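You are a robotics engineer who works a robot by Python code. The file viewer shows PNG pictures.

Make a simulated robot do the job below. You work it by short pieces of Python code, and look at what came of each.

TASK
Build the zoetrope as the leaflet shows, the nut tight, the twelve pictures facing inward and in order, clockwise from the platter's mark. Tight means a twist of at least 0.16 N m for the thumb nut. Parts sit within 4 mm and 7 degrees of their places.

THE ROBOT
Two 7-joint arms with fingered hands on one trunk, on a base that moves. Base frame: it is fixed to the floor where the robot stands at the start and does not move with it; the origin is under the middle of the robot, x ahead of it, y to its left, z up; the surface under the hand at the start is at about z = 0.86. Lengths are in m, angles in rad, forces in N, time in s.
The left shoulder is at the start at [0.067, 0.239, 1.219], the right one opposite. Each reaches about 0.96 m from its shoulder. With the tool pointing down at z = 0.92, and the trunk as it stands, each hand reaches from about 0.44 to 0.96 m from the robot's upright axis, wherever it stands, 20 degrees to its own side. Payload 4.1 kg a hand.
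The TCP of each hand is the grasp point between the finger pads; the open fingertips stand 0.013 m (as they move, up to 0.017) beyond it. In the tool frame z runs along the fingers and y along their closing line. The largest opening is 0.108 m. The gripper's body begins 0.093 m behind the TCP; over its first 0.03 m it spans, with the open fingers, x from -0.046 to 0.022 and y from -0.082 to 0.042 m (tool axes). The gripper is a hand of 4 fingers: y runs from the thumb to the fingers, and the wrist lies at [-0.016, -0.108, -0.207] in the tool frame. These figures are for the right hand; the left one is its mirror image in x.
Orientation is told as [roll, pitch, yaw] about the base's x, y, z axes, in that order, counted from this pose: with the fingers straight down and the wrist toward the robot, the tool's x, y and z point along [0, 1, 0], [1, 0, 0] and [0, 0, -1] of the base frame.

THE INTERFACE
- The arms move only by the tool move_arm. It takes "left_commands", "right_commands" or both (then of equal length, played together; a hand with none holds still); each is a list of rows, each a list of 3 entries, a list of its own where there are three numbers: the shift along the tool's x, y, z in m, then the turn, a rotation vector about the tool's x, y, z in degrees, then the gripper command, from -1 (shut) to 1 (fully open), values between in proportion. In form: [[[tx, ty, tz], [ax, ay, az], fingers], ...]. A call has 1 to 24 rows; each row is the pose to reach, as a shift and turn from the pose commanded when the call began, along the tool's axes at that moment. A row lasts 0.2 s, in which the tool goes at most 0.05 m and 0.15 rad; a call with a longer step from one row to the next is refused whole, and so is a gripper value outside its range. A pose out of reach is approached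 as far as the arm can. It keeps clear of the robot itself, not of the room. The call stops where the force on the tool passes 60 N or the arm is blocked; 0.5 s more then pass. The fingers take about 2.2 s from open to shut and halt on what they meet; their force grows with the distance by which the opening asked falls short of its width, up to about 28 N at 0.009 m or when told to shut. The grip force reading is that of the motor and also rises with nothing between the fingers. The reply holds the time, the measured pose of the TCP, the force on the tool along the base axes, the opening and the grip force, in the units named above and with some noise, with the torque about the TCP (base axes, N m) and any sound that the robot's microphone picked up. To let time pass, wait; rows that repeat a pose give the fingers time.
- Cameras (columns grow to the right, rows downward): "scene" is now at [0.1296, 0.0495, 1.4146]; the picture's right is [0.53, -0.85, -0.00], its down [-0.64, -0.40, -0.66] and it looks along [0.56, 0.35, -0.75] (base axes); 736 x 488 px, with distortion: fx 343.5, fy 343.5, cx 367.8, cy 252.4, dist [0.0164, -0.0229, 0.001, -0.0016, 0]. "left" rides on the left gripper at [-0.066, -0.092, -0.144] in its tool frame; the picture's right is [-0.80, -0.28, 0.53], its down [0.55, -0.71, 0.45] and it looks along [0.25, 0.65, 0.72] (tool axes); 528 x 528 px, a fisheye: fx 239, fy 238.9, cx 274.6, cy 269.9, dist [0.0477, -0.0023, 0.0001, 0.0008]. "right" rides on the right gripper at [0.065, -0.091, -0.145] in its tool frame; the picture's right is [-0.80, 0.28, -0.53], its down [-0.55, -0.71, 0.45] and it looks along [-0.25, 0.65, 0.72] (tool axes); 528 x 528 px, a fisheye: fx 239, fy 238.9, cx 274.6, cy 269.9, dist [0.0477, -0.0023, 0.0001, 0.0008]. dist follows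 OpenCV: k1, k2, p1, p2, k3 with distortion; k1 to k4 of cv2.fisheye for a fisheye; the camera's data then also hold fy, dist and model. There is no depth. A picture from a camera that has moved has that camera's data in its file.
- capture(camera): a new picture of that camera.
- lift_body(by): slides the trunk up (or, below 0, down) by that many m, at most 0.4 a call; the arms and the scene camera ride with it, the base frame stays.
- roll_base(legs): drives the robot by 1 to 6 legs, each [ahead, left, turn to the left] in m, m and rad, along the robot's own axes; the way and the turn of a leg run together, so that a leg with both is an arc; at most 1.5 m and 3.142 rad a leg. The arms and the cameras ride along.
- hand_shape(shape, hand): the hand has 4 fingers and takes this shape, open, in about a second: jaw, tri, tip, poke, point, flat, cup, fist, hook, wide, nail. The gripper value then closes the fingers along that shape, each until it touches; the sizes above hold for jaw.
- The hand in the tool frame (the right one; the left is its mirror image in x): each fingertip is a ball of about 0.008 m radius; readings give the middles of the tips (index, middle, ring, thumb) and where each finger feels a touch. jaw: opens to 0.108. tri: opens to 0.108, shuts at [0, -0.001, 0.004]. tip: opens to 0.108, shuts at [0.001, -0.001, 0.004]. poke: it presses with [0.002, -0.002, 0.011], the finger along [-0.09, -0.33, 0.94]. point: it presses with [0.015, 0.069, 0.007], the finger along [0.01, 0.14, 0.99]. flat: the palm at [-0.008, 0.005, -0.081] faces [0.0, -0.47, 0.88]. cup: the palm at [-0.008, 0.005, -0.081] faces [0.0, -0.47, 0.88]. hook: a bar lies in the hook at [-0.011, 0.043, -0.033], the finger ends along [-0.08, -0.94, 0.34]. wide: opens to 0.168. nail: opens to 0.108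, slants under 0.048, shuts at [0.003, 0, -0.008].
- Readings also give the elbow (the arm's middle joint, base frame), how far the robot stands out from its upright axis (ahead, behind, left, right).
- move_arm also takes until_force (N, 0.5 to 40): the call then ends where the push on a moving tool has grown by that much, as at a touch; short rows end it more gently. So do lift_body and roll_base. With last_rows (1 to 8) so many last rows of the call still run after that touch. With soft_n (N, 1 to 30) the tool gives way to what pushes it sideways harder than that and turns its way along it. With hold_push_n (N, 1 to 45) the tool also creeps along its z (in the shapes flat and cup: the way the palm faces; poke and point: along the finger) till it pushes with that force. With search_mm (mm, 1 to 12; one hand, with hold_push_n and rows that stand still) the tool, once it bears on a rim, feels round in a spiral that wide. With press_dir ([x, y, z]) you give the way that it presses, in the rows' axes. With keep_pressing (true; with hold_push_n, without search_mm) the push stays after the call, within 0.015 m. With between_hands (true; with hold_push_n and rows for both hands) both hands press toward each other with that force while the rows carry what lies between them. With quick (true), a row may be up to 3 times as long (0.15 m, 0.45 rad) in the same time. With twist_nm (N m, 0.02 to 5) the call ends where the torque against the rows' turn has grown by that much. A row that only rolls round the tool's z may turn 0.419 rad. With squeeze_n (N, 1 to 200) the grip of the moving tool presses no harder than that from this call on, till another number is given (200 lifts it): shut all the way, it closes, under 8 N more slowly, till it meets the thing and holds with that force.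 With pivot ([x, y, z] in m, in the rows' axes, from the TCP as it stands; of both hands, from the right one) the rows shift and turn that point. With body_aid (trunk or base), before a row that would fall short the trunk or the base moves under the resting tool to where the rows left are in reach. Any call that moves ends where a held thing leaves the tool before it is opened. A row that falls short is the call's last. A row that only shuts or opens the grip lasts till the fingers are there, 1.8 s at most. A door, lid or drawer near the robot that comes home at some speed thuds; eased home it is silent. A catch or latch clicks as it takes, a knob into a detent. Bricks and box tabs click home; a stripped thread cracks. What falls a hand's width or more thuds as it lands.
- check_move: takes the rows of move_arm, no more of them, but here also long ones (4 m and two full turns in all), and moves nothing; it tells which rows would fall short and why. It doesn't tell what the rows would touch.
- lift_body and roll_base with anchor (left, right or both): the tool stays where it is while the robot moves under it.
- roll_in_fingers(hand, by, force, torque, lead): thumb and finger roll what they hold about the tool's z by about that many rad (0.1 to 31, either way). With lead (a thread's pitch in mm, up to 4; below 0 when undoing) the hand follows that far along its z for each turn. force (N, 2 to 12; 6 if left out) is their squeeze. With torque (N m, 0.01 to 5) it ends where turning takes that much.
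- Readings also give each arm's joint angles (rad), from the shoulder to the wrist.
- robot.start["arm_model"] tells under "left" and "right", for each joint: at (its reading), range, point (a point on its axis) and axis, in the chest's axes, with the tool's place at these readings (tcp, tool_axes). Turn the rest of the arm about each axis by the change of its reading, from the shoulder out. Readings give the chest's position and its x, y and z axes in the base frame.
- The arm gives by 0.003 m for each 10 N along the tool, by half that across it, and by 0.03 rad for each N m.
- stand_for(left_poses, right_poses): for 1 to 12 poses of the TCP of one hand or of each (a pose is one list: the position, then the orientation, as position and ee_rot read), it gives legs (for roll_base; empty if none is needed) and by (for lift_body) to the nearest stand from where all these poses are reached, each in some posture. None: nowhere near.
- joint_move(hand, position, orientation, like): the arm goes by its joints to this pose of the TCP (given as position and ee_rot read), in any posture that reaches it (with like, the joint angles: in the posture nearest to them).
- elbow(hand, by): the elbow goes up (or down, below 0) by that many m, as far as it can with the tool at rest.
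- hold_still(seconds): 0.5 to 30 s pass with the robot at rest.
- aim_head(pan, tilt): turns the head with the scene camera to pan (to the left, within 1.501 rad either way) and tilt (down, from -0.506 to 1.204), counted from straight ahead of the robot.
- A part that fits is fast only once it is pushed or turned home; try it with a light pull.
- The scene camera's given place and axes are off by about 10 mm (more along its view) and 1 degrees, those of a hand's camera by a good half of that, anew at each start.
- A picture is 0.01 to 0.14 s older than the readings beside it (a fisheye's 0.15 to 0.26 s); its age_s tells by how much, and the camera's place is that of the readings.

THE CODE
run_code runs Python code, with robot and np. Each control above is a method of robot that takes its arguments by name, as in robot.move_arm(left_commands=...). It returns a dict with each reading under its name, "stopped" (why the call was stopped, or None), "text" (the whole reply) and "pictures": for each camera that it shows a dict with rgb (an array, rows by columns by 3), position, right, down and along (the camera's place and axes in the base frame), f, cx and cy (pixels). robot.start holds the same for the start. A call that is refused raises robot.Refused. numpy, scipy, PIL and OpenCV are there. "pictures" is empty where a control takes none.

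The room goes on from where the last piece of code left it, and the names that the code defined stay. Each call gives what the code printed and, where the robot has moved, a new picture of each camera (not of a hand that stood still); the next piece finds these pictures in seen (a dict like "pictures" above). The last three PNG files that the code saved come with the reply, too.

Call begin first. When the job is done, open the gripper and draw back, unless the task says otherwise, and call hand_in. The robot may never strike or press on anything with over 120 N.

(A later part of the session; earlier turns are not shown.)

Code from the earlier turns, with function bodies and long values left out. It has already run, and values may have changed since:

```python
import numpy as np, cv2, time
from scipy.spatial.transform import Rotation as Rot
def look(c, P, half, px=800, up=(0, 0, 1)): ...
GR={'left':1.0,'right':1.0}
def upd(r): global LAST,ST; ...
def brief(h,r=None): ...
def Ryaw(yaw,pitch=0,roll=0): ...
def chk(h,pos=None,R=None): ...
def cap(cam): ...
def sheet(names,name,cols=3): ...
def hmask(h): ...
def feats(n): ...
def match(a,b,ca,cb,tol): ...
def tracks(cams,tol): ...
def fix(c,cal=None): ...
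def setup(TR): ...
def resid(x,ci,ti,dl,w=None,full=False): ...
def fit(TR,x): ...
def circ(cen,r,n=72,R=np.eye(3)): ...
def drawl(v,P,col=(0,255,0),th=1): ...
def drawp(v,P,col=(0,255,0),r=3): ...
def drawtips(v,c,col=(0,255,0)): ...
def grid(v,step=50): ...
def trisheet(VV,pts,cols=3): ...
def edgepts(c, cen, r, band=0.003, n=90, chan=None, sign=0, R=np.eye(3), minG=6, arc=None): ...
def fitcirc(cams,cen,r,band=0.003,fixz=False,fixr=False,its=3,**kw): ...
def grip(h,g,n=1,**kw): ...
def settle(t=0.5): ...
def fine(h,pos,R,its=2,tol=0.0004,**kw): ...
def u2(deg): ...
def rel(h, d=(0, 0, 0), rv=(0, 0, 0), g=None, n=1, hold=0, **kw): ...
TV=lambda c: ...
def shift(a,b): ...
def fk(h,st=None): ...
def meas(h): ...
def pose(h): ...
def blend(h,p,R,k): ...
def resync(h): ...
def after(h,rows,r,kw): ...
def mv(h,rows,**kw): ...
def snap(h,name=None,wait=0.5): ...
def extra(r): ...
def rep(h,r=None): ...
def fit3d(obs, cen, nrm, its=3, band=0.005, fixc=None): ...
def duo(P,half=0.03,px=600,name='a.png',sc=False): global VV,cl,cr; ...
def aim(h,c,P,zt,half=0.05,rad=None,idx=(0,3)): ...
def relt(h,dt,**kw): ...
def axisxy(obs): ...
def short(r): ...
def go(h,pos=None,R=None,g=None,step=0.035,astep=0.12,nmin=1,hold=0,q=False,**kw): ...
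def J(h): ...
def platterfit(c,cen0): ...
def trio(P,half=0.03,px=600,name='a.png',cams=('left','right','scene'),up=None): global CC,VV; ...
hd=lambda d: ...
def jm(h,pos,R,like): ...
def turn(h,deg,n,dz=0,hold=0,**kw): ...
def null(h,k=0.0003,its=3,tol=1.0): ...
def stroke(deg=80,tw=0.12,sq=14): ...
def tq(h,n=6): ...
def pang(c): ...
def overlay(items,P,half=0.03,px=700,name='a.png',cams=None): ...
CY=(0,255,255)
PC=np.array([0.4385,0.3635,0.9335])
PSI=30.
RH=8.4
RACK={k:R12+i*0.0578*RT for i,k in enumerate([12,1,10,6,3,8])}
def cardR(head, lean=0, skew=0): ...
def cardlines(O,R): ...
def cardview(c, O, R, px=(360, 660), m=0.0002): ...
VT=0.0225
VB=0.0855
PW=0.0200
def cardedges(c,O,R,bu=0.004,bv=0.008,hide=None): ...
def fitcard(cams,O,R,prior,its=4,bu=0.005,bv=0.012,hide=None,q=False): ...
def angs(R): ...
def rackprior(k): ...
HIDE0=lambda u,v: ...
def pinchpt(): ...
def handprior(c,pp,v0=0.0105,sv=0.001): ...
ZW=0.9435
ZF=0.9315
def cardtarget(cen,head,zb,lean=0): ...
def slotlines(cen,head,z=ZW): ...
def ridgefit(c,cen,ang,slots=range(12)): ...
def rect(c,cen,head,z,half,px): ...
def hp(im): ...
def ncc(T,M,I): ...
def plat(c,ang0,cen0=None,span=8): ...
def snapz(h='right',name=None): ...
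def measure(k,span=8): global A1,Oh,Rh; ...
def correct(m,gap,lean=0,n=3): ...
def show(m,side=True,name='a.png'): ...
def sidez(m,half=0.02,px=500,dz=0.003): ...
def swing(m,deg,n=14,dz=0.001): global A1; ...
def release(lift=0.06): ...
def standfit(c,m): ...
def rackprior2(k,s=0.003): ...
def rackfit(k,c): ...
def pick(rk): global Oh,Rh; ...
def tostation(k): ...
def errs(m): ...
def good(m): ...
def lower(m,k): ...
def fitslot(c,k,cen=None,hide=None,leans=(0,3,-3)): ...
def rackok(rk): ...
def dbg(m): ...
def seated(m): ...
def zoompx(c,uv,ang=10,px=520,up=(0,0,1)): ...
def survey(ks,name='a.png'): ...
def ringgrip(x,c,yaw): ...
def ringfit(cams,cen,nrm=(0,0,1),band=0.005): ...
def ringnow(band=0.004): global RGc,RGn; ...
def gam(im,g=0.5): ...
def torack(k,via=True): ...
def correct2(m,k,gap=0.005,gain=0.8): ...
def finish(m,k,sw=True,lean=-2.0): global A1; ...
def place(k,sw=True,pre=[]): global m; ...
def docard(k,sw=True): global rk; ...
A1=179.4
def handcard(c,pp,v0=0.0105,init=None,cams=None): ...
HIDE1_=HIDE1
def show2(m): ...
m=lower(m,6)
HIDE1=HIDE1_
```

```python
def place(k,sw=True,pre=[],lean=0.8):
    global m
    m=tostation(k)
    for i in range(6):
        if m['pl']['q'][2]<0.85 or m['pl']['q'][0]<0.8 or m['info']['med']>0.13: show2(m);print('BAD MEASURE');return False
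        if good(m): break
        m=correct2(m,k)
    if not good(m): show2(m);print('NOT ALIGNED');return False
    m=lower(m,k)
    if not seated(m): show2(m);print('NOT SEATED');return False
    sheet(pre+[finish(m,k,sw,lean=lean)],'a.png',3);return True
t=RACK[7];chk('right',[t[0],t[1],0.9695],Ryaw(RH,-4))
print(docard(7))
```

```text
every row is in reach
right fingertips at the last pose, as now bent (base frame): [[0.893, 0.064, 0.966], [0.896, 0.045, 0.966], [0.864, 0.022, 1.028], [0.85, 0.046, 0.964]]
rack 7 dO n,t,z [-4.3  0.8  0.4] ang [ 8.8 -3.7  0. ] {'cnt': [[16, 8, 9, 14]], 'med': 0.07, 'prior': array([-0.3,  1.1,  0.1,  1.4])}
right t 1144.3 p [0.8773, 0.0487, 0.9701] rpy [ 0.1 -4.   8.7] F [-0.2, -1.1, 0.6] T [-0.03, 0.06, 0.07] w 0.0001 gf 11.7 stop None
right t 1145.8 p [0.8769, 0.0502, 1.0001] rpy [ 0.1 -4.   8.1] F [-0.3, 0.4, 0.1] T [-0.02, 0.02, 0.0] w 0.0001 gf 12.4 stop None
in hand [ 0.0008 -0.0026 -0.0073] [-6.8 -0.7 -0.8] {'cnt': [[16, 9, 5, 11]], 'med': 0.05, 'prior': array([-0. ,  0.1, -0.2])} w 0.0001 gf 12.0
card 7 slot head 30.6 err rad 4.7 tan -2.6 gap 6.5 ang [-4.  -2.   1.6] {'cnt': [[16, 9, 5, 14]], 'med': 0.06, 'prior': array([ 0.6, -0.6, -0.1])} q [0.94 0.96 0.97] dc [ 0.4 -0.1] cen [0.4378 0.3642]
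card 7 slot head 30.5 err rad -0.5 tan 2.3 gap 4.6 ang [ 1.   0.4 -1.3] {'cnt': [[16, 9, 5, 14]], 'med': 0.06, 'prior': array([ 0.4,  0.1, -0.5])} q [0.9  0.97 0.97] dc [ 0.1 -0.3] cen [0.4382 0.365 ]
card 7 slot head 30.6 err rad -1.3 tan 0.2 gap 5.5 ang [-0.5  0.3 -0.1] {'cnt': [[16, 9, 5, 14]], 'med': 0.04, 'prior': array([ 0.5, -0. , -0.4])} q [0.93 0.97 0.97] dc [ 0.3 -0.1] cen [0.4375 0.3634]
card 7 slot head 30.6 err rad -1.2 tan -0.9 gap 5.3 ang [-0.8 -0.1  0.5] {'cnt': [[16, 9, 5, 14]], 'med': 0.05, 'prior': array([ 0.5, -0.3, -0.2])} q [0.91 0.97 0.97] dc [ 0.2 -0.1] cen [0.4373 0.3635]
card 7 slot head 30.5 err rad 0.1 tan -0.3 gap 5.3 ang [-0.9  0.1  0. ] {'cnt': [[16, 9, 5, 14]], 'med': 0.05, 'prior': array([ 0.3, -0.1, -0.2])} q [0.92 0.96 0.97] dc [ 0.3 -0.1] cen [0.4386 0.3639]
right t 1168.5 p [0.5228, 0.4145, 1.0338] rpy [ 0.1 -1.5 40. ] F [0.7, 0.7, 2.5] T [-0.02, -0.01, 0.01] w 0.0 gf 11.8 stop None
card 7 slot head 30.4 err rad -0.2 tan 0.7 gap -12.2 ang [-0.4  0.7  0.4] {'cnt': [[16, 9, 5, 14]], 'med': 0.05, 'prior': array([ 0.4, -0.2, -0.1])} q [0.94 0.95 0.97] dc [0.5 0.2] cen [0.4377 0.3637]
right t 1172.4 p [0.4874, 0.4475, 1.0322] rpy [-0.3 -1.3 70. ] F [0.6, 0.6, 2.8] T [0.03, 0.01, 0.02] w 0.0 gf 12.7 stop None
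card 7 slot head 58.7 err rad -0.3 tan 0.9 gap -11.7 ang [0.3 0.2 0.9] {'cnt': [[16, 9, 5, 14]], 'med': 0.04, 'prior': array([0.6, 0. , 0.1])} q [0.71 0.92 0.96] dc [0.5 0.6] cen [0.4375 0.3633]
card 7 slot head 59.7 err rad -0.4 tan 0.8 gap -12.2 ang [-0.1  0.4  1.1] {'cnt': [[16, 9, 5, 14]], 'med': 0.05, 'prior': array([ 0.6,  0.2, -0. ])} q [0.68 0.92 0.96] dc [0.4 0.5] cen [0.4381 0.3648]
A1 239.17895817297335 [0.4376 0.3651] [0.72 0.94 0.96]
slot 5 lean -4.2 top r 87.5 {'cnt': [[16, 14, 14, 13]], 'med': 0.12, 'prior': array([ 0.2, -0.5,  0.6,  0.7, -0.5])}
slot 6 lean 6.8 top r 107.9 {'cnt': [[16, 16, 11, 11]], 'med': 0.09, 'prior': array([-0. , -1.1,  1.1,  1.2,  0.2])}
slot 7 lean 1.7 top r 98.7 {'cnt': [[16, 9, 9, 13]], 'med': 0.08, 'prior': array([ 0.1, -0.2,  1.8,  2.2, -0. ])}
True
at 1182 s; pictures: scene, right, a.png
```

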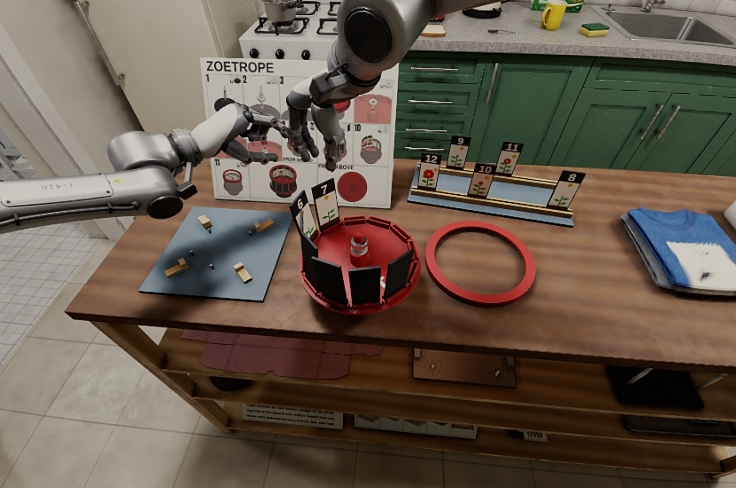

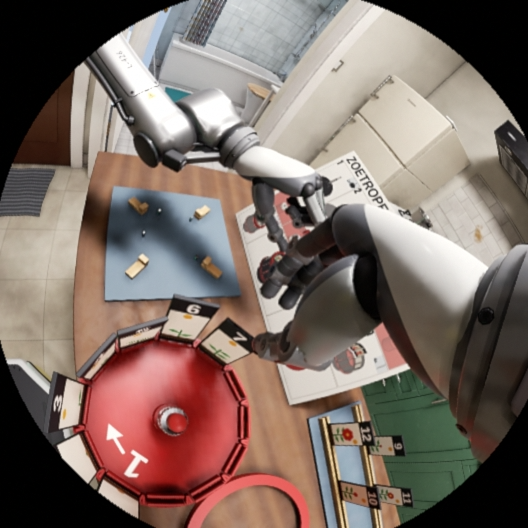

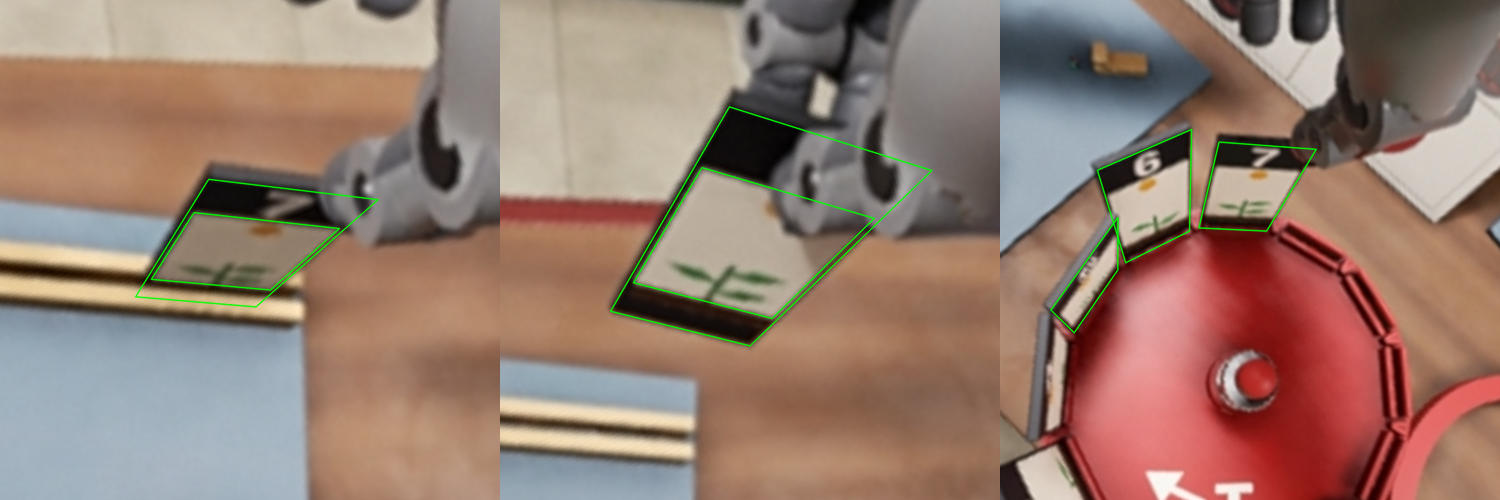

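```python
print(docard(8))
```

```text
rack 8 dO n,t,z [6.3 1.1 0.4] ang [ 8.7  3.5 -0. ] {'cnt': [[16, 9, 8, 14]], 'med': 0.07, 'prior': array([-0.4,  0.8, -0.3,  0.1])}
right t 1193.1 p [0.7801, 0.0358, 0.9686] rpy [ 0.1 -4.   8.5] F [-0.4, 0.6, 0.0] T [-0.04, -0.01, -0.01] w 0.0 gf 12.2 stop None
right t 1194.6 p [0.7798, 0.0377, 0.9988] rpy [ 0.1 -4.   8.5] F [0.3, 0.1, -0.6] T [0.02, 0.0, 0.01] w 0.0 gf 11.5 stop None
in hand [-0.0011 -0.0018 -0.0074] [ 1.9  0.4 -0.1] {'cnt': [[16, 9, 5, 14]], 'med': 0.09, 'prior': array([-1.6,  1.4, -1.8])} w 0.0 gf 11.6
card 8 slot head 29.3 err rad 0.5 tan 0.7 gap 7.5 ang [ 1.  -0.1  0.2] {'cnt': [[16, 9, 5, 14]], 'med': 0.07, 'prior': array([-1.5,  1.4, -1.8])} q [0.96 0.97 0.97] dc [-0.2  0. ] cen [0.4396 0.3644]
right t 1207.2 p [0.5217, 0.4128, 1.0319] rpy [-0.2 -4.4 27.6] F [0.1, -0.1, 1.0] T [0.01, 0.05, 0.03] w 0.0 gf 11.5 stop None
card 8 slot head 29.6 err rad 0.3 tan -0.3 gap -12.9 ang [0.7 0.8 0.5] {'cnt': [[16, 9, 5, 14]], 'med': 0.06, 'prior': array([-1.4,  1.4, -1.7])} q [0.93 0.94 0.97] dc [0.3 0.6] cen [0.4377 0.3628]
right t 1211.8 p [0.4858, 0.4469, 1.0328] rpy [ 0.1 -4.4 57.8] F [-0.9, 0.0, 0.0] T [-0.05, 0.04, -0.02] w 0.0 gf 12.2 stop None
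card 8 slot head 59.5 err rad -0.4 tan 0.5 gap -11.4 ang [ 0.3 -0.2  0.6] {'cnt': [[16, 9, 5, 14]], 'med': 0.08, 'prior': array([-1.5,  1.3, -1. ])} q [0.57 0.54 0.94] dc [0.4 2.5] cen [0.437  0.3646]
card 8 slot head 59.8 err rad -0.5 tan -0.0 gap -12.4 ang [0.1 0.5 0.8] {'cnt': [[16, 9, 5, 14]], 'med': 0.06, 'prior': array([-1.5,  1.6, -1.4])} q [0.62 0.49 0.95] dc [0.2 2.8] cen [0.4388 0.3645]
A1 269.1013695575348 [0.4382 0.364 ] [0.53 0.88 0.96]
slot 6 lean 6.8 top r 107.8 {'cnt': [[14, 16, 14, 13]], 'med': 0.1, 'prior': array([ 0.2, -1.4,  1.6,  1.9, -0.2])}
slot 7 lean 3.6 top r 102.1 {'cnt': [[16, 16, 13, 12]], 'med': 0.13, 'prior': array([-0. , -0.6,  2.5,  2. , -0.6])}
slot 8 lean -2.2 top r 91.5 {'cnt': [[16, 9, 10, 14]], 'med': 0.1, 'prior': array([-0.3, -0.2,  2.2,  1.9,  0.1])}
True
at 1221 s; pictures: scene, right, a.png
```

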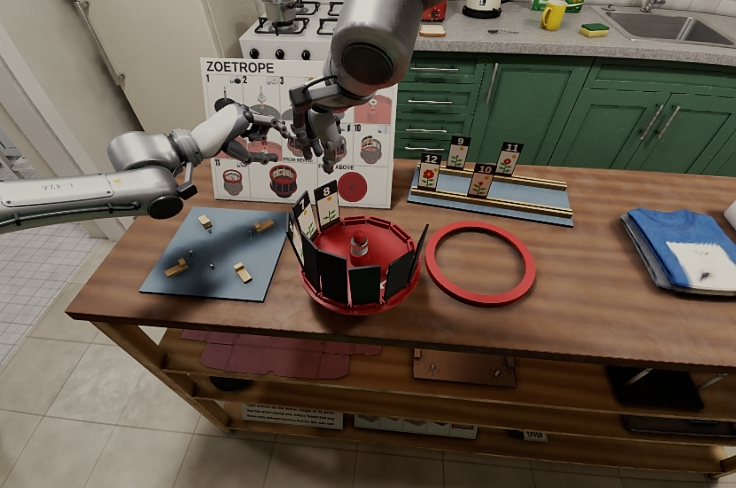

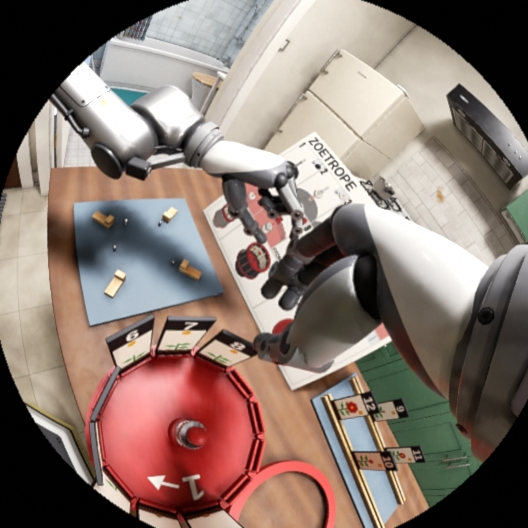

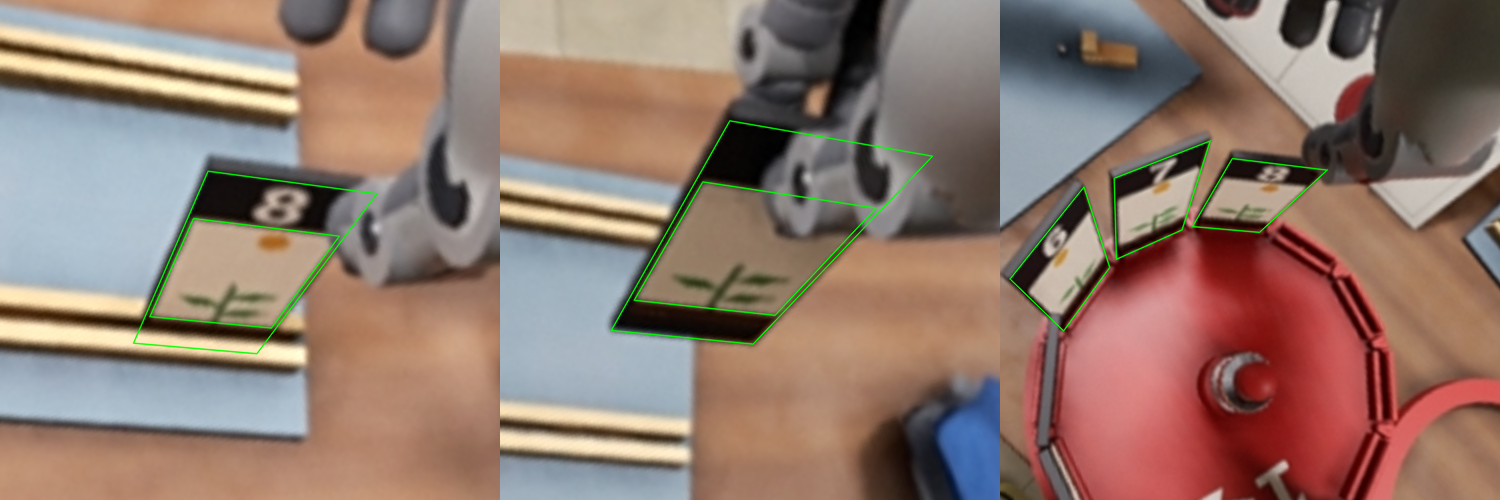

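```python
def tostation(k):
    h=A1-30*(k-1)
    p,R=cardtarget(PC,h,ZW+0.007)
    go('right',[0.64,0.31,1.15],Ryaw(20,-4),q=True)
    go('right',[*(p+0.035*u2(h))[:2],1.16],R,q=True)
    go('right',[*(p+0.035*u2(h))[:2],1.095],R,q=True,step=0.02)
    go('right',p+[0,0,0.04],R,step=0.012,q=True)
    go('right',p,R,step=0.012,q=True)
    return measure(k)
HIDEM=lambda u,v: HIDE1_(u,v) or (u<-PW+1e-4 and 0.030<v<0.078)
rk=torack(9)
if rackok(rk):
    im=pick(rk);HIDE1=HIDEM
    m=tostation(9)
    for i in range(6):
        if good(m): break
        m=correct2(m,9)
    print(good(m));show2(m);sheet([rk['v'],im],'b.png',2)
else: sheet([rk['v']],'a.png',1)
```

```text
rack 9 dO n,t,z [-5.9 -2.   0.4] ang [ 8.6 -3.9  0. ] {'cnt': [[16, 7, 10, 14]], 'med': 0.11, 'prior': array([-0.3,  0.7,  0.2,  0.6])}
right t 1232.0 p [0.8421, 0.2784, 0.9685] rpy [-0.1 -4.1  8.4] F [-0.2, -0.5, -0.2] T [0.04, -0.01, 0.05] w 0.0 gf 12.0 stop None
right t 1233.5 p [0.8432, 0.2798, 0.9994] rpy [-0.1 -4.1  8.4] F [-0.1, 0.1, 0.7] T [0.0, 0.0, 0.04] w 0.0 gf 11.9 stop None
in hand [ 0.0002 -0.0027 -0.0079] [-5.1  0.4 -0.8] {'cnt': [[16, 9, 5, 11]], 'med': 0.06, 'prior': array([ 0.1,  2.4, -2.2])} w 0.0 gf 12.3
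card 9 slot head 29.0 err rad -0.9 tan 2.0 gap 7.7 ang [-0.4  0.5 -0.7] {'cnt': [[2, 9, 5, 14]], 'med': 0.08, 'prior': array([ 0.1,  2.5, -2.7])} q [0.94 0.96 0.96] dc [ 0.1 -0. ] cen [0.4377 0.3645]
card 9 slot head 29.1 err rad -0.8 tan -1.8 gap 4.9 ang [-0.4  0.6 -0. ] {'cnt': [[2, 9, 5, 14]], 'med': 0.09, 'prior': array([ 0.2,  2.6, -2.8])} q [0.93 0.96 0.96] dc [0.  0.1] cen [0.4379 0.3632]
card 9 slot head 28.9 err rad -1.0 tan 0.1 gap 4.1 ang [-0.8  0.7  0.4] {'cnt': [[2, 9, 5, 14]], 'med': 0.08, 'prior': array([ 0.6,  2.4, -2.6])} q [0.94 0.95 0.95] dc [0.1 0.2] cen [0.438  0.3639]
True
at 1249 s; pictures: scene, right, a.png, b.png
```

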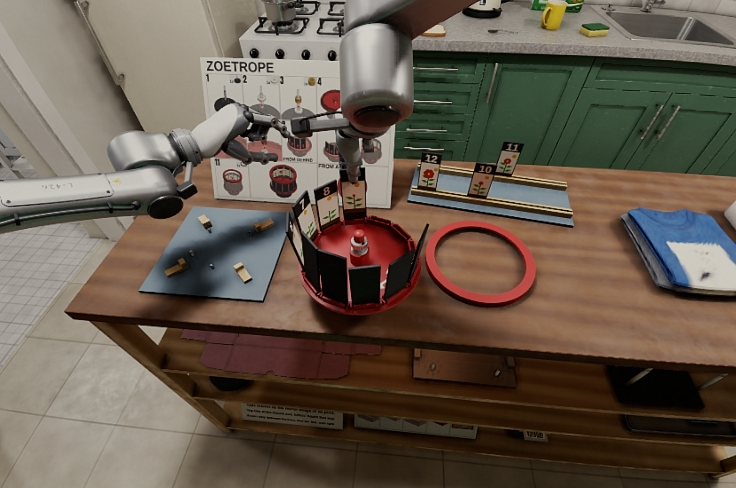

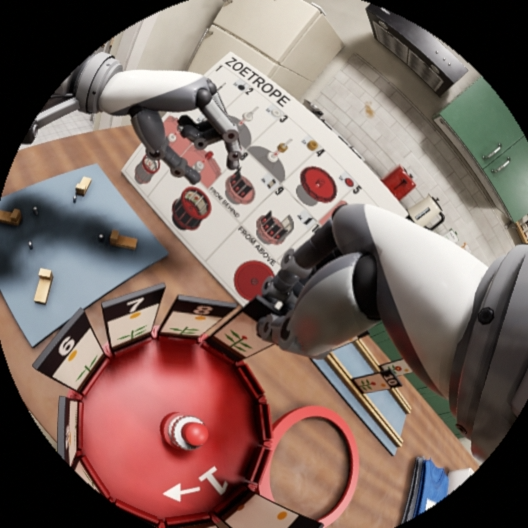

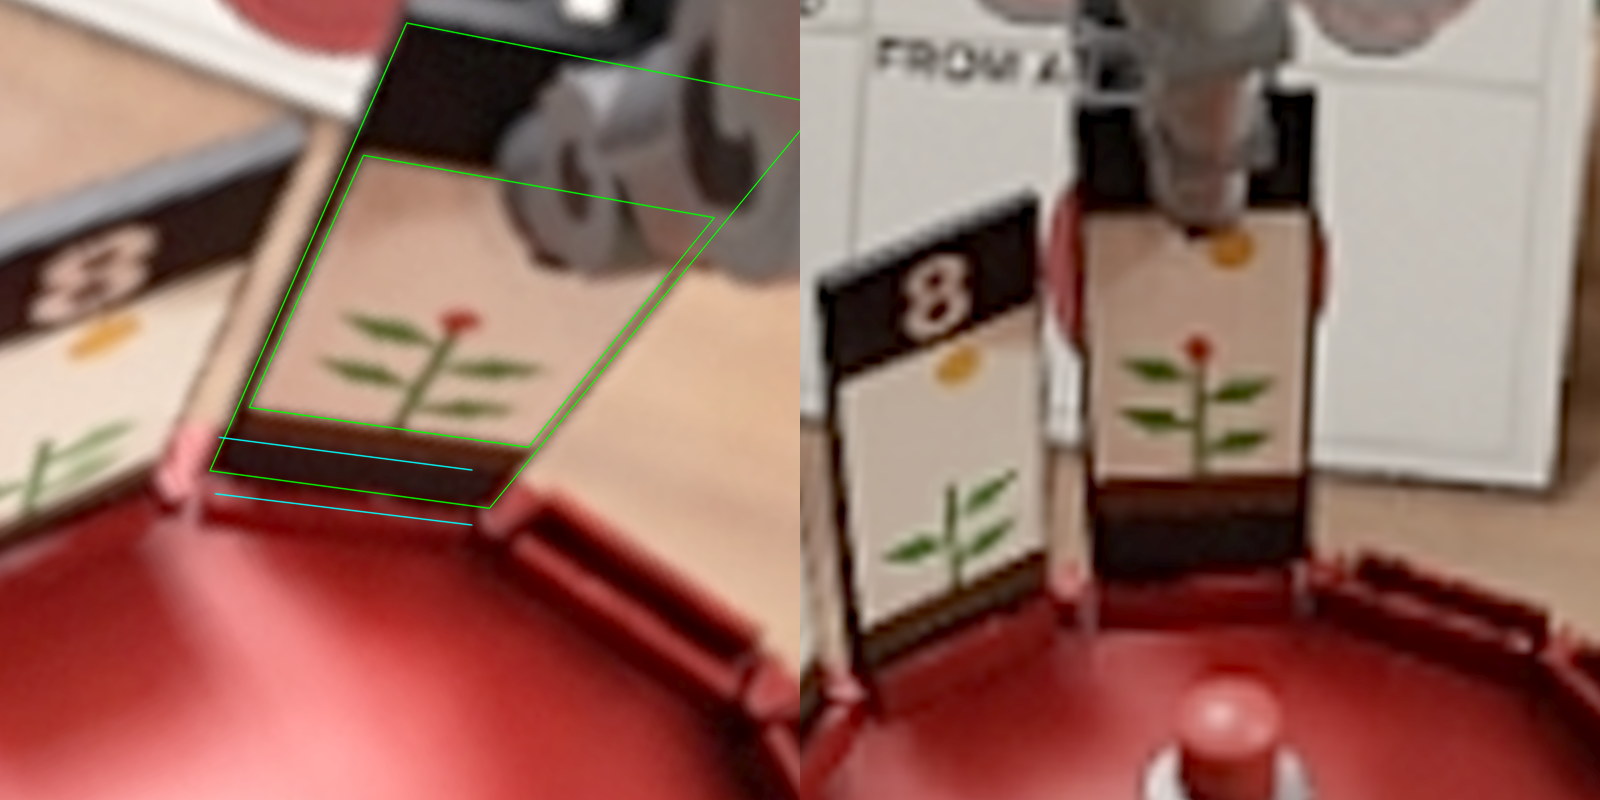

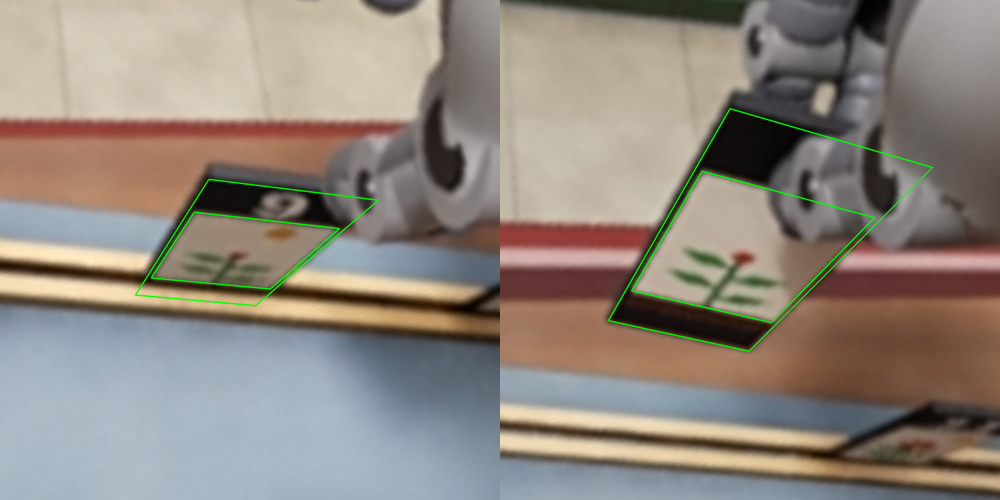

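```python
HIDE1=HIDE1_
m=lower(m,9)
if seated(m): sheet([finish(m,9,True,lean=1.0)],'a.png',1)
else: show2(m)
```

```text
right t 1252.6 p [0.5227, 0.4116, 1.0316] rpy [-1.1 -4.4 34.1] F [0.9, -0.3, 0.9] T [0.01, -0.02, 0.02] w 0.0006 gf 11.9 stop None
card 9 slot head 28.8 err rad 0.5 tan 0.1 gap -12.9 ang [0.1 0.8 0.6] {'cnt': [[16, 9, 5, 14]], 'med': 0.07, 'prior': array([-0. ,  2.4, -2.5])} q [0.95 0.92 0.95] dc [0.5 0.5] cen [0.4378 0.364 ]
right t 1256.4 p [0.4872, 0.4495, 1.0312] rpy [-0.7 -4.5 65.6] F [0.1, 0.5, 1.7] T [0.01, 0.0, 0.02] w 0.0017 gf 12.0 stop None
card 9 slot head 59.5 err rad -0.0 tan 1.3 gap -11.9 ang [0.1 0.5 0.8] {'cnt': [[16, 9, 5, 12]], 'med': 0.08, 'prior': array([-0.1,  2.4, -2. ])} q [0.65 0.75 0.92] dc [0.2 1.7] cen [0.4394 0.3639]
card 9 slot head 59.2 err rad 0.0 tan 1.3 gap -12.4 ang [0.1 0.6 0.8] {'cnt': [[16, 9, 5, 13]], 'med': 0.08, 'prior': array([-0.1,  2.8, -2.3])} q [0.63 0.8  0.92] dc [0.2 1.4] cen [0.4393 0.3646]
A1 299.5259757600316 [0.439  0.3631] [0.62 0.91 0.95]
slot 7 lean 4.3 top r 103.4 {'cnt': [[16, 16, 13, 12]], 'med': 0.11, 'prior': array([ 0.2, -0.9,  2.4,  2. ,  0.1])}
slot 8 lean -2.7 top r 90.4 {'cnt': [[16, 15, 14, 14]], 'med': 0.21, 'prior': array([ 0.1, -0.2,  2.6,  2.2,  0.1])}
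slot 9 lean 2.5 top r 100.3 {'cnt': [[16, 9, 10, 12]], 'med': 0.11, 'prior': array([ 0.1, -0.1,  1.9,  2.6, -0.2])}
at 1265 s; pictures: scene, right, a.png
```

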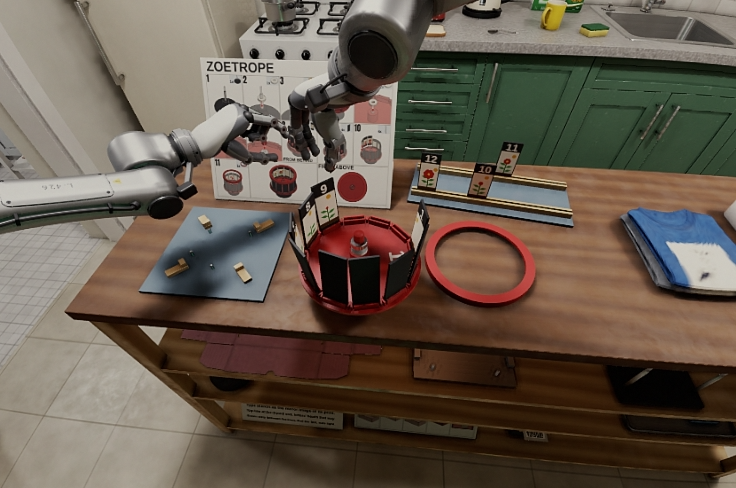

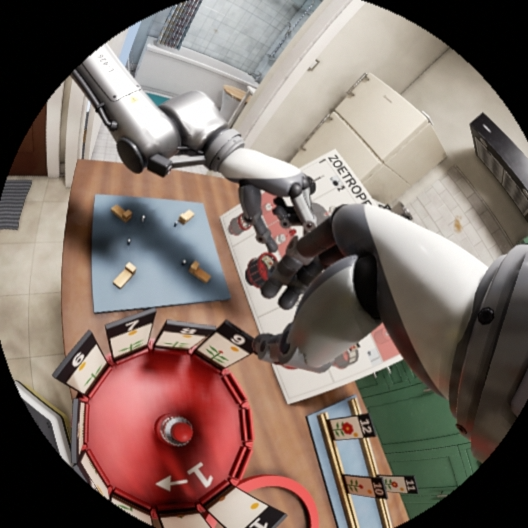

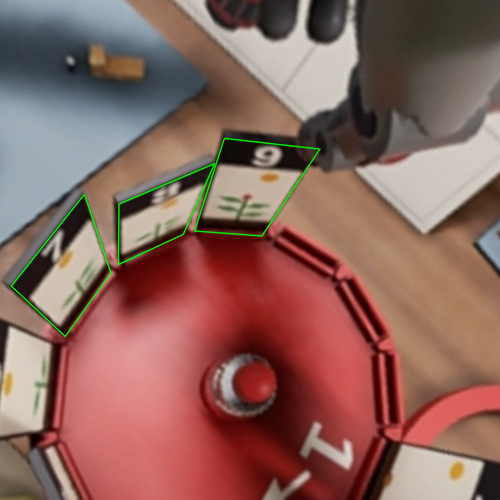

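```python
print(docard(10))
```

```text
rack 10 dO n,t,z [-6.6 -0.9  0.5] ang [ 8.5 -4.3  0.1] {'cnt': [[16, 5, 9, 14]], 'med': 0.12, 'prior': array([-0.2,  0.3,  0.6,  0.6])}
right t 1276.2 p [0.7537, 0.2073, 0.9702] rpy [-0.2 -4.   8.5] F [0.0, 0.0, -0.7] T [0.0, 0.01, -0.01] w 0.0 gf 12.3 stop None
right t 1277.7 p [0.7561, 0.2085, 0.9991] rpy [-0.2 -4.   8.5] F [0.9, 0.2, -0.6] T [0.03, -0.02, -0.01] w 0.0 gf 11.8 stop None
in hand [-0.0003 -0.004  -0.0068] [1.  0.9 1.3] {'cnt': [[16, 9, 4, 14]], 'med': 0.09, 'prior': array([-1.6,  0.6, -0.9])} w 0.0 gf 11.9
card 10 slot head 29.5 err rad -2.1 tan 1.3 gap 7.8 ang [-0.3  1.2 -0.6] {'cnt': [[16, 9, 5, 14]], 'med': 0.06, 'prior': array([-1.3,  0.8, -0.8])} q [0.96 0.96 0.97] dc [-0.2 -0. ] cen [0.4375 0.3643]
card 10 slot head 29.4 err rad -2.4 tan 0.4 gap 4.8 ang [-0.2  1.3 -0.1] {'cnt': [[16, 9, 5, 14]], 'med': 0.06, 'prior': array([-1. ,  0.3, -0.2])} q [0.94 0.96 0.96] dc [-0.1 -0. ] cen [0.437  0.3642]
card 10 slot head 29.5 err rad -1.5 tan 2.2 gap 5.0 ang [ 1.5  0.2 -0.7] {'cnt': [[16, 9, 4, 14]], 'med': 0.04, 'prior': array([-1. ,  0.4, -0.5])} q [0.92 0.96 0.96] dc [-0.3  0. ] cen [0.4382 0.3646]
card 10 slot head 29.4 err rad 0.2 tan -0.6 gap 5.4 ang [-0.3 -0.6  0.2] {'cnt': [[16, 9, 4, 14]], 'med': 0.07, 'prior': array([-1. ,  0.3, -0.6])} q [0.92 0.95 0.95] dc [-0.4 -0.1] cen [0.4384 0.3636]
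card 10 slot head 29.4 err rad 0.5 tan 2.2 gap 5.3 ang [-0.3 -1.  -0.2] {'cnt': [[16, 9, 4, 14]], 'med': 0.07, 'prior': array([-1.1,  0.6, -0.9])} q [0.91 0.95 0.95] dc [-0.5  0.1] cen [0.4387 0.3633]
card 10 slot head 29.4 err rad -1.4 tan 0.3 gap 5.2 ang [-0.4 -0.7 -0.3] {'cnt': [[16, 9, 5, 14]], 'med': 0.05, 'prior': array([-1.1,  1. , -1.2])} q [0.91 0.95 0.95] dc [-0.3  0.1] cen [0.4388 0.3629]
card 10 slot head 29.5 err rad 0.7 tan -0.1 gap 4.9 ang [-0.9 -0.8  0. ] {'cnt': [[16, 9, 4, 14]], 'med': 0.05, 'prior': array([-0.9,  0.3, -0.4])} q [0.91 0.95 0.95] dc [-0.5 -0. ] cen [0.4398 0.3651]
right t 1305.8 p [0.5241, 0.4119, 1.0398] rpy [-0.5 -7.7 27.5] F [-0.4, -0.4, 2.0] T [-0.06, -0.03, -0.02] w 0.0006 gf 12.3 stop stopped in row 8 (right hand): the force on the tool changed by as much as was asked; the commanded pose now lies on the row's line, as far along as the tool got
card 10 slot head 25.7 err rad 0.8 tan -2.0 gap -4.2 ang [ 0.7 -0.4  4.1] {'cnt': [[16, 9, 5, 14]], 'med': 0.07, 'prior': array([-1.1,  1.2, -1.4])} q [0.91 0.93 0.95] dc [1.4 0.4] cen [0.437  0.3636]
NOT SEATED
False
at 1306 s; pictures: scene, right, a.png
```

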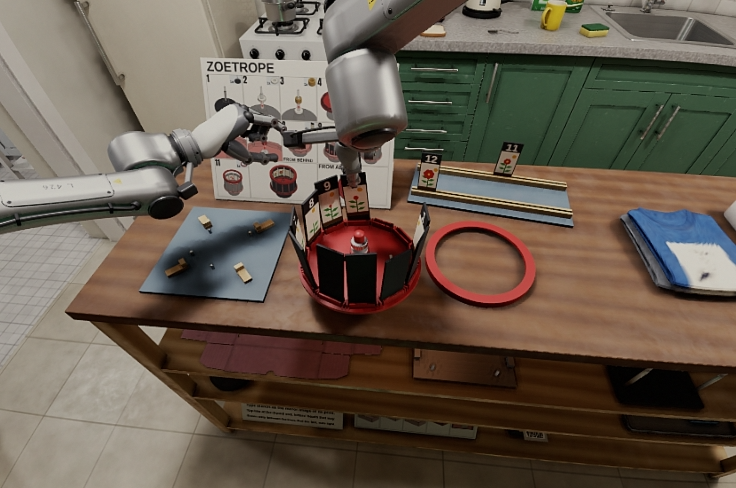

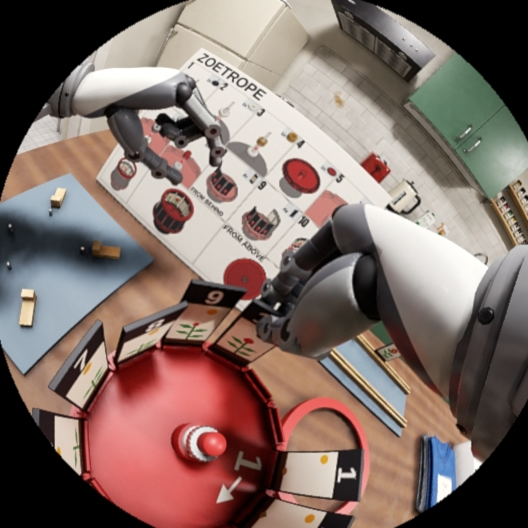

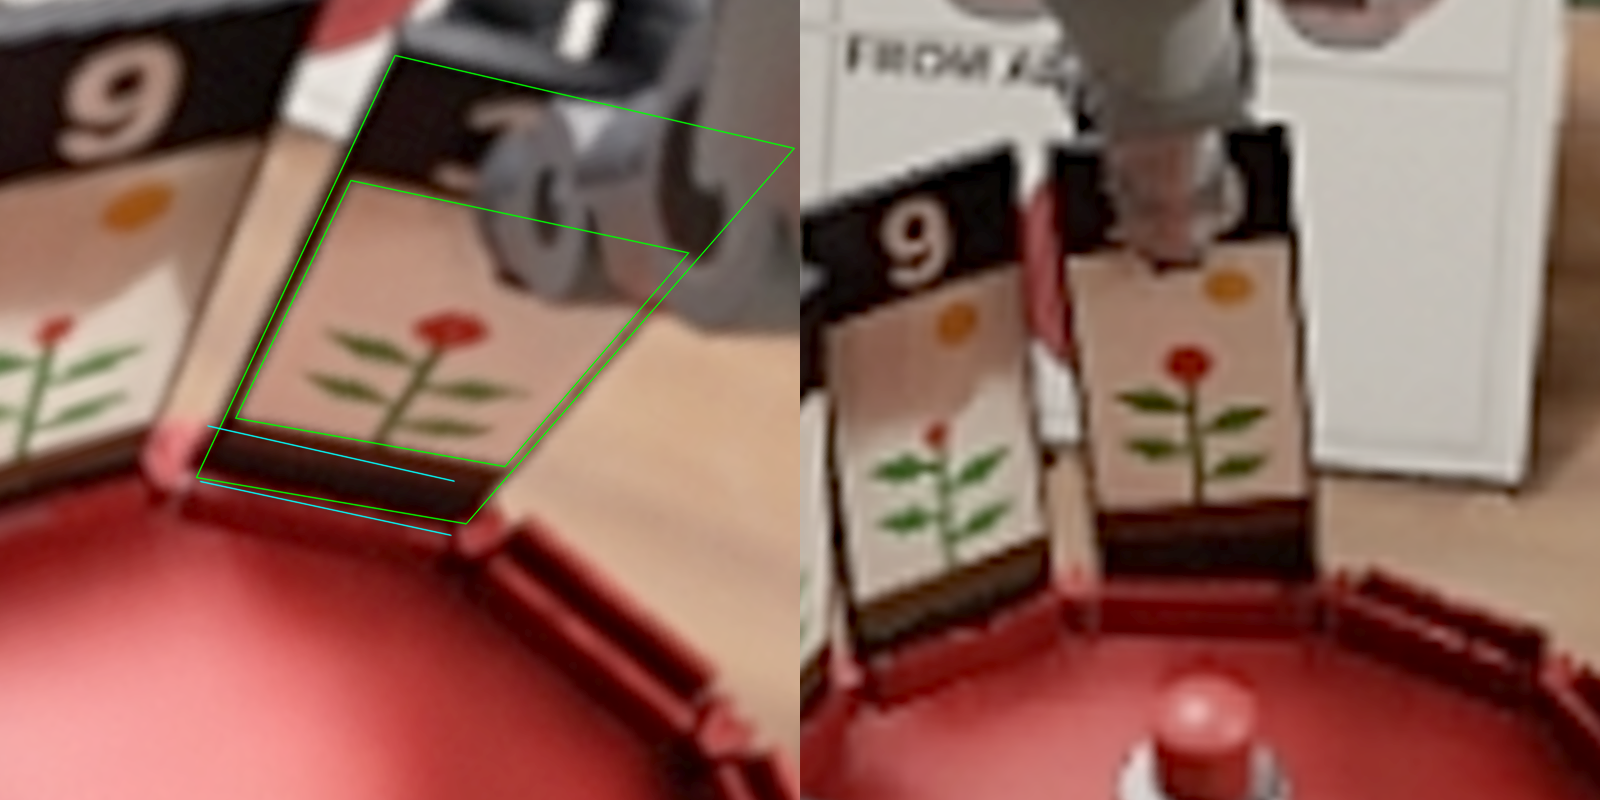

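```python
def errs(m):
    e=m['e'];h=m['h'];a=angs(m['R'])-[h,0,0];a[0]=(a[0]+180)%360-180
    return np.array([e@u2(h)*1000+0.6,e@u2(h+90)*1000-0.8,*a])
def good(m):
    e=errs(m);return abs(e[0])<1.0 and abs(e[1])<0.75 and abs(e[2])<1.3 and abs(e[3])<1.5 and abs(e[4])<1.2
def correct2(m,k,gap=0.005,gain=0.75):
    e=errs(m);h=m['h'];dR=cardR(h)@m['R'].T
    if abs(e[2])<1.0 and abs(e[3])<1.2 and abs(e[4])<0.9: dR=np.eye(3)
    tp=m['c']['tp'];Bd=m['S']-0.0006*u2(h)+0.0008*u2(h+90)+[0,0,ZW+gap]
    Bd[:2]=m['B'][:2]+gain*(Bd[:2]-m['B'][:2])
    p0,R0=pose('right');d=Bd+dR@(tp-m['B'])-tp
    # plain relative rows in one call, so that no pose noise gets mixed in
    rv=np.degrees(R0.T@Rot.from_matrix(dR).as_rotvec());g=float(GR['right'])
    rows=[[(R0.T@(d*s+[0,0,z])).tolist(),(rv*s).tolist(),g] for s,z in[(0.5,0.008),(1,0.015),(1,0.015),(1,0.008),(1,0.003),(1,0)]]
    mv('right',rows)
    return measure(k)
rel('right',[0,0,0.013],n=5);m=measure(10)
for i in range(6):
    if good(m): break
    m=correct2(m,10)
print(good(m));show2(m)
```

```text
card 10 slot head 26.3 err rad 1.0 tan 1.9 gap 8.1 ang [ 1.5 -0.9  1.3] {'cnt': [[16, 9, 5, 14]], 'med': 0.06, 'prior': array([-0.7,  0.5, -0.8])} q [0.91 0.95 0.96] dc [0.9 0.2] cen [0.4372 0.364 ]
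card 10 slot head 26.4 err rad 0.8 tan 1.1 gap 5.1 ang [ 0.6 -0.2 -0. ] {'cnt': [[16, 9, 5, 14]], 'med': 0.06, 'prior': array([-0.7,  0.7, -0.8])} q [0.95 0.95 0.96] dc [1.  0.1] cen [0.4377 0.363 ]
card 10 slot head 26.3 err rad -1.2 tan 0.1 gap 4.8 ang [ 0.6 -0.3  0. ] {'cnt': [[16, 9, 5, 14]], 'med': 0.07, 'prior': array([-0.7,  0.7, -0.8])} q [0.95 0.96 0.96] dc [ 0.8 -0. ] cen [0.4374 0.3648]
True
at 1313 s; pictures: scene, right, a.png
```

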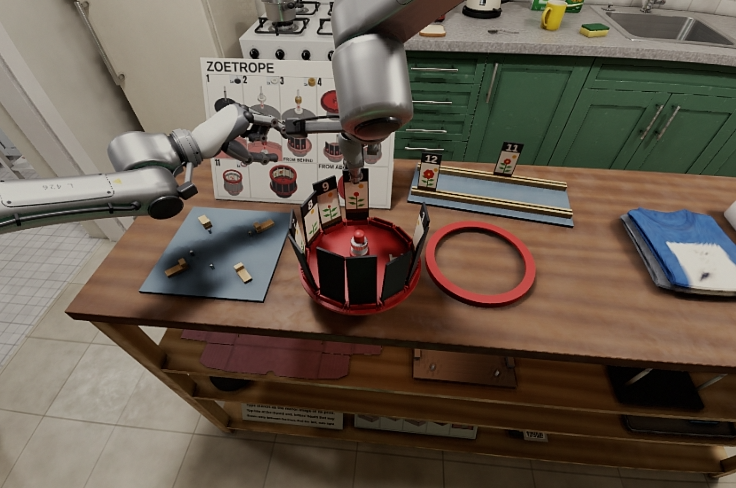

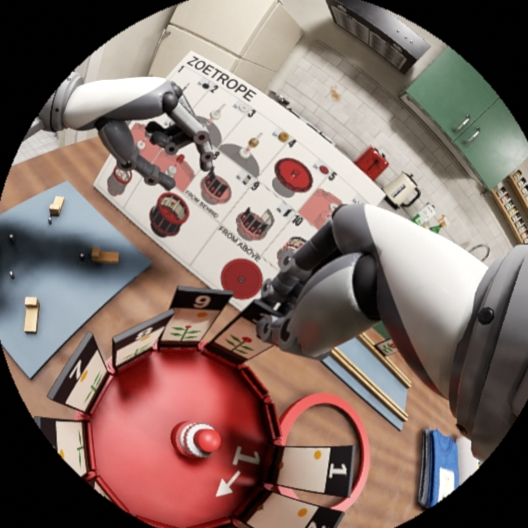

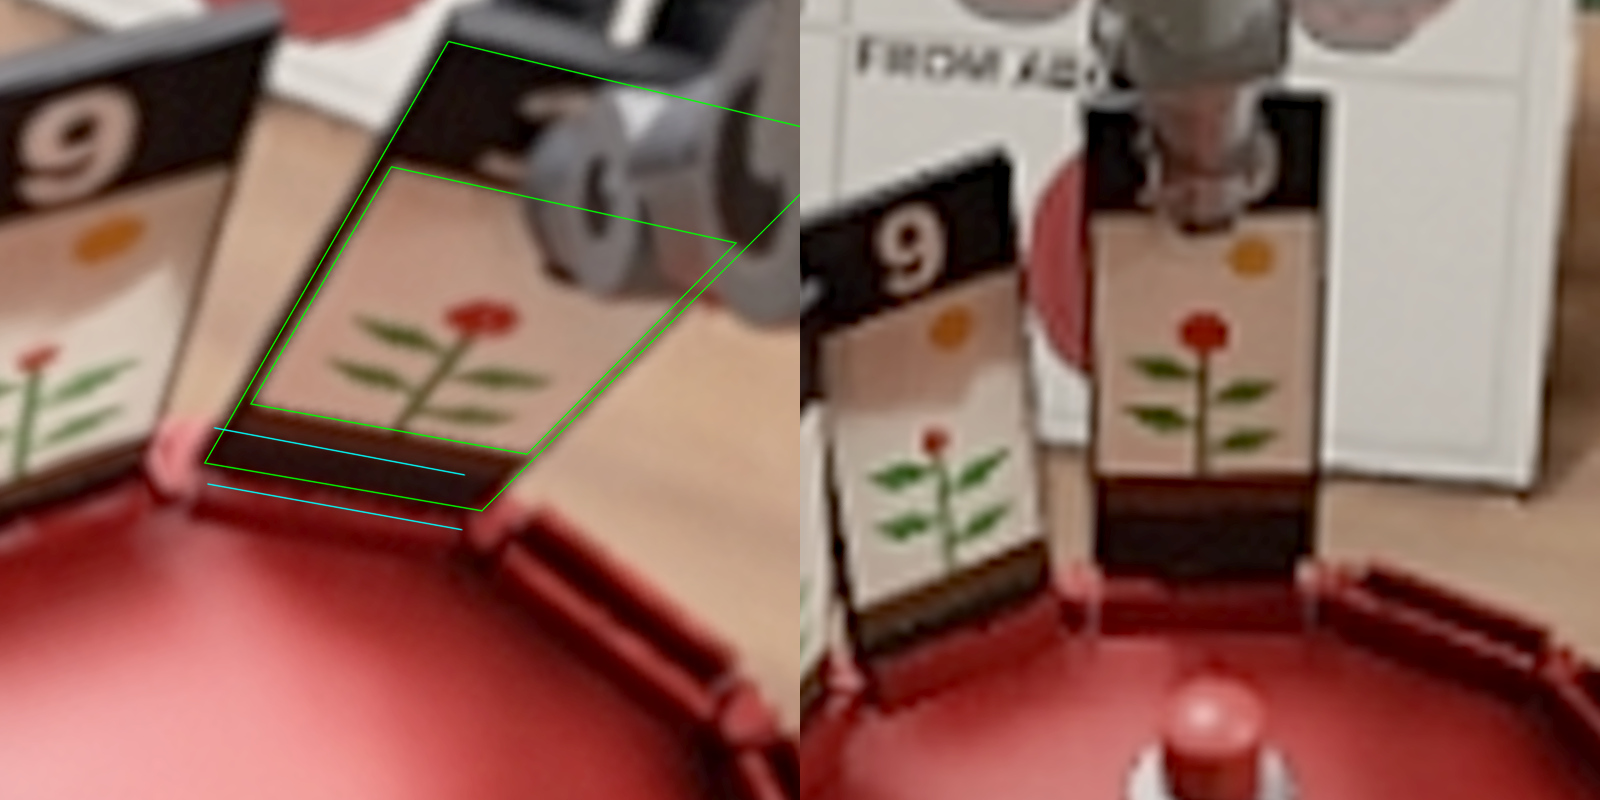

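```python
def lower(m,k):
    e=errs(m);h=m['h'];d=m['B'][2]-ZF+0.0005;lat=-0.0007*(e[0]*u2(h)+e[1]*u2(h+90))
    n=int(d/0.0018)+1;R0=pose('right')[1];g=float(GR['right'])
    rows=[[(R0.T@(lat*min(1,(i+1)/2)+[0,0,-d*(i+1)/n])).tolist(),[0,0,0],g] for i in range(n)]
    mv('right',rows,until_force=3);brief('right')
    return measure(k)
m=lower(m,10)
if seated(m): sheet([finish(m,10,True,lean=1.0)],'a.png',1)
else: show2(m)
```

```text
right t 1315.4 p [0.5253, 0.4084, 1.0339] rpy [ 1.  -6.8 26.1] F [0.4, 0.0, 1.1] T [-0.02, -0.02, 0.04] w 0.0 gf 11.8 stop None
card 10 slot head 26.9 err rad 0.3 tan 0.6 gap -11.6 ang [-0.2 -0.4  0.1] {'cnt': [[16, 9, 5, 13]], 'med': 0.06, 'prior': array([-0.8,  0.4, -0.5])} q [0.93 0.92 0.95] dc [0.9 0.7] cen [0.4379 0.3644]
right t 1320.0 p [0.4867, 0.4487, 1.0339] rpy [ 1.  -6.6 59.3] F [0.1, 0.5, 0.8] T [0.01, 0.0, 0.0] w 0.0001 gf 12.3 stop None
card 10 slot head 59.3 err rad -0.4 tan 1.3 gap -11.0 ang [-0.2 -1.1  0.8] {'cnt': [[16, 9, 5, 13]], 'med': 0.09, 'prior': array([-0.8,  0.6, -0.4])} q [0.59 0.66 0.95] dc [0.2 2.9] cen [0.4384 0.3637]
card 10 slot head 60.1 err rad 0.0 tan 0.9 gap -12.3 ang [-0.6  1.   0.7] {'cnt': [[16, 9, 5, 12]], 'med': 0.07, 'prior': array([-0.7,  0.7, -0.4])} q [0.58 0.77 0.95] dc [0.6 2.6] cen [0.4393 0.3639]
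A1 330.5720828611857 [0.4384 0.3633] [0.74 0.95 0.96]
slot 8 lean -3.3 top r 88.7 {'cnt': [[16, 11, 10, 11]], 'med': 0.11, 'prior': array([-0. , -1.1,  0.2,  0.2, -0. ])}
slot 9 lean 6.1 top r 106.4 {'cnt': [[13, 16, 13, 10]], 'med': 0.12, 'prior': array([-0.2, -1.4, -0.3, -0.1, -0.2])}
slot 10 lean 2.2 top r 99.5 {'cnt': [[16, 9, 10, 13]], 'med': 0.07, 'prior': array([-0. , -0.3,  0.3,  0.5, -0.8])}
at 1329 s; pictures: scene, right, a.png
```

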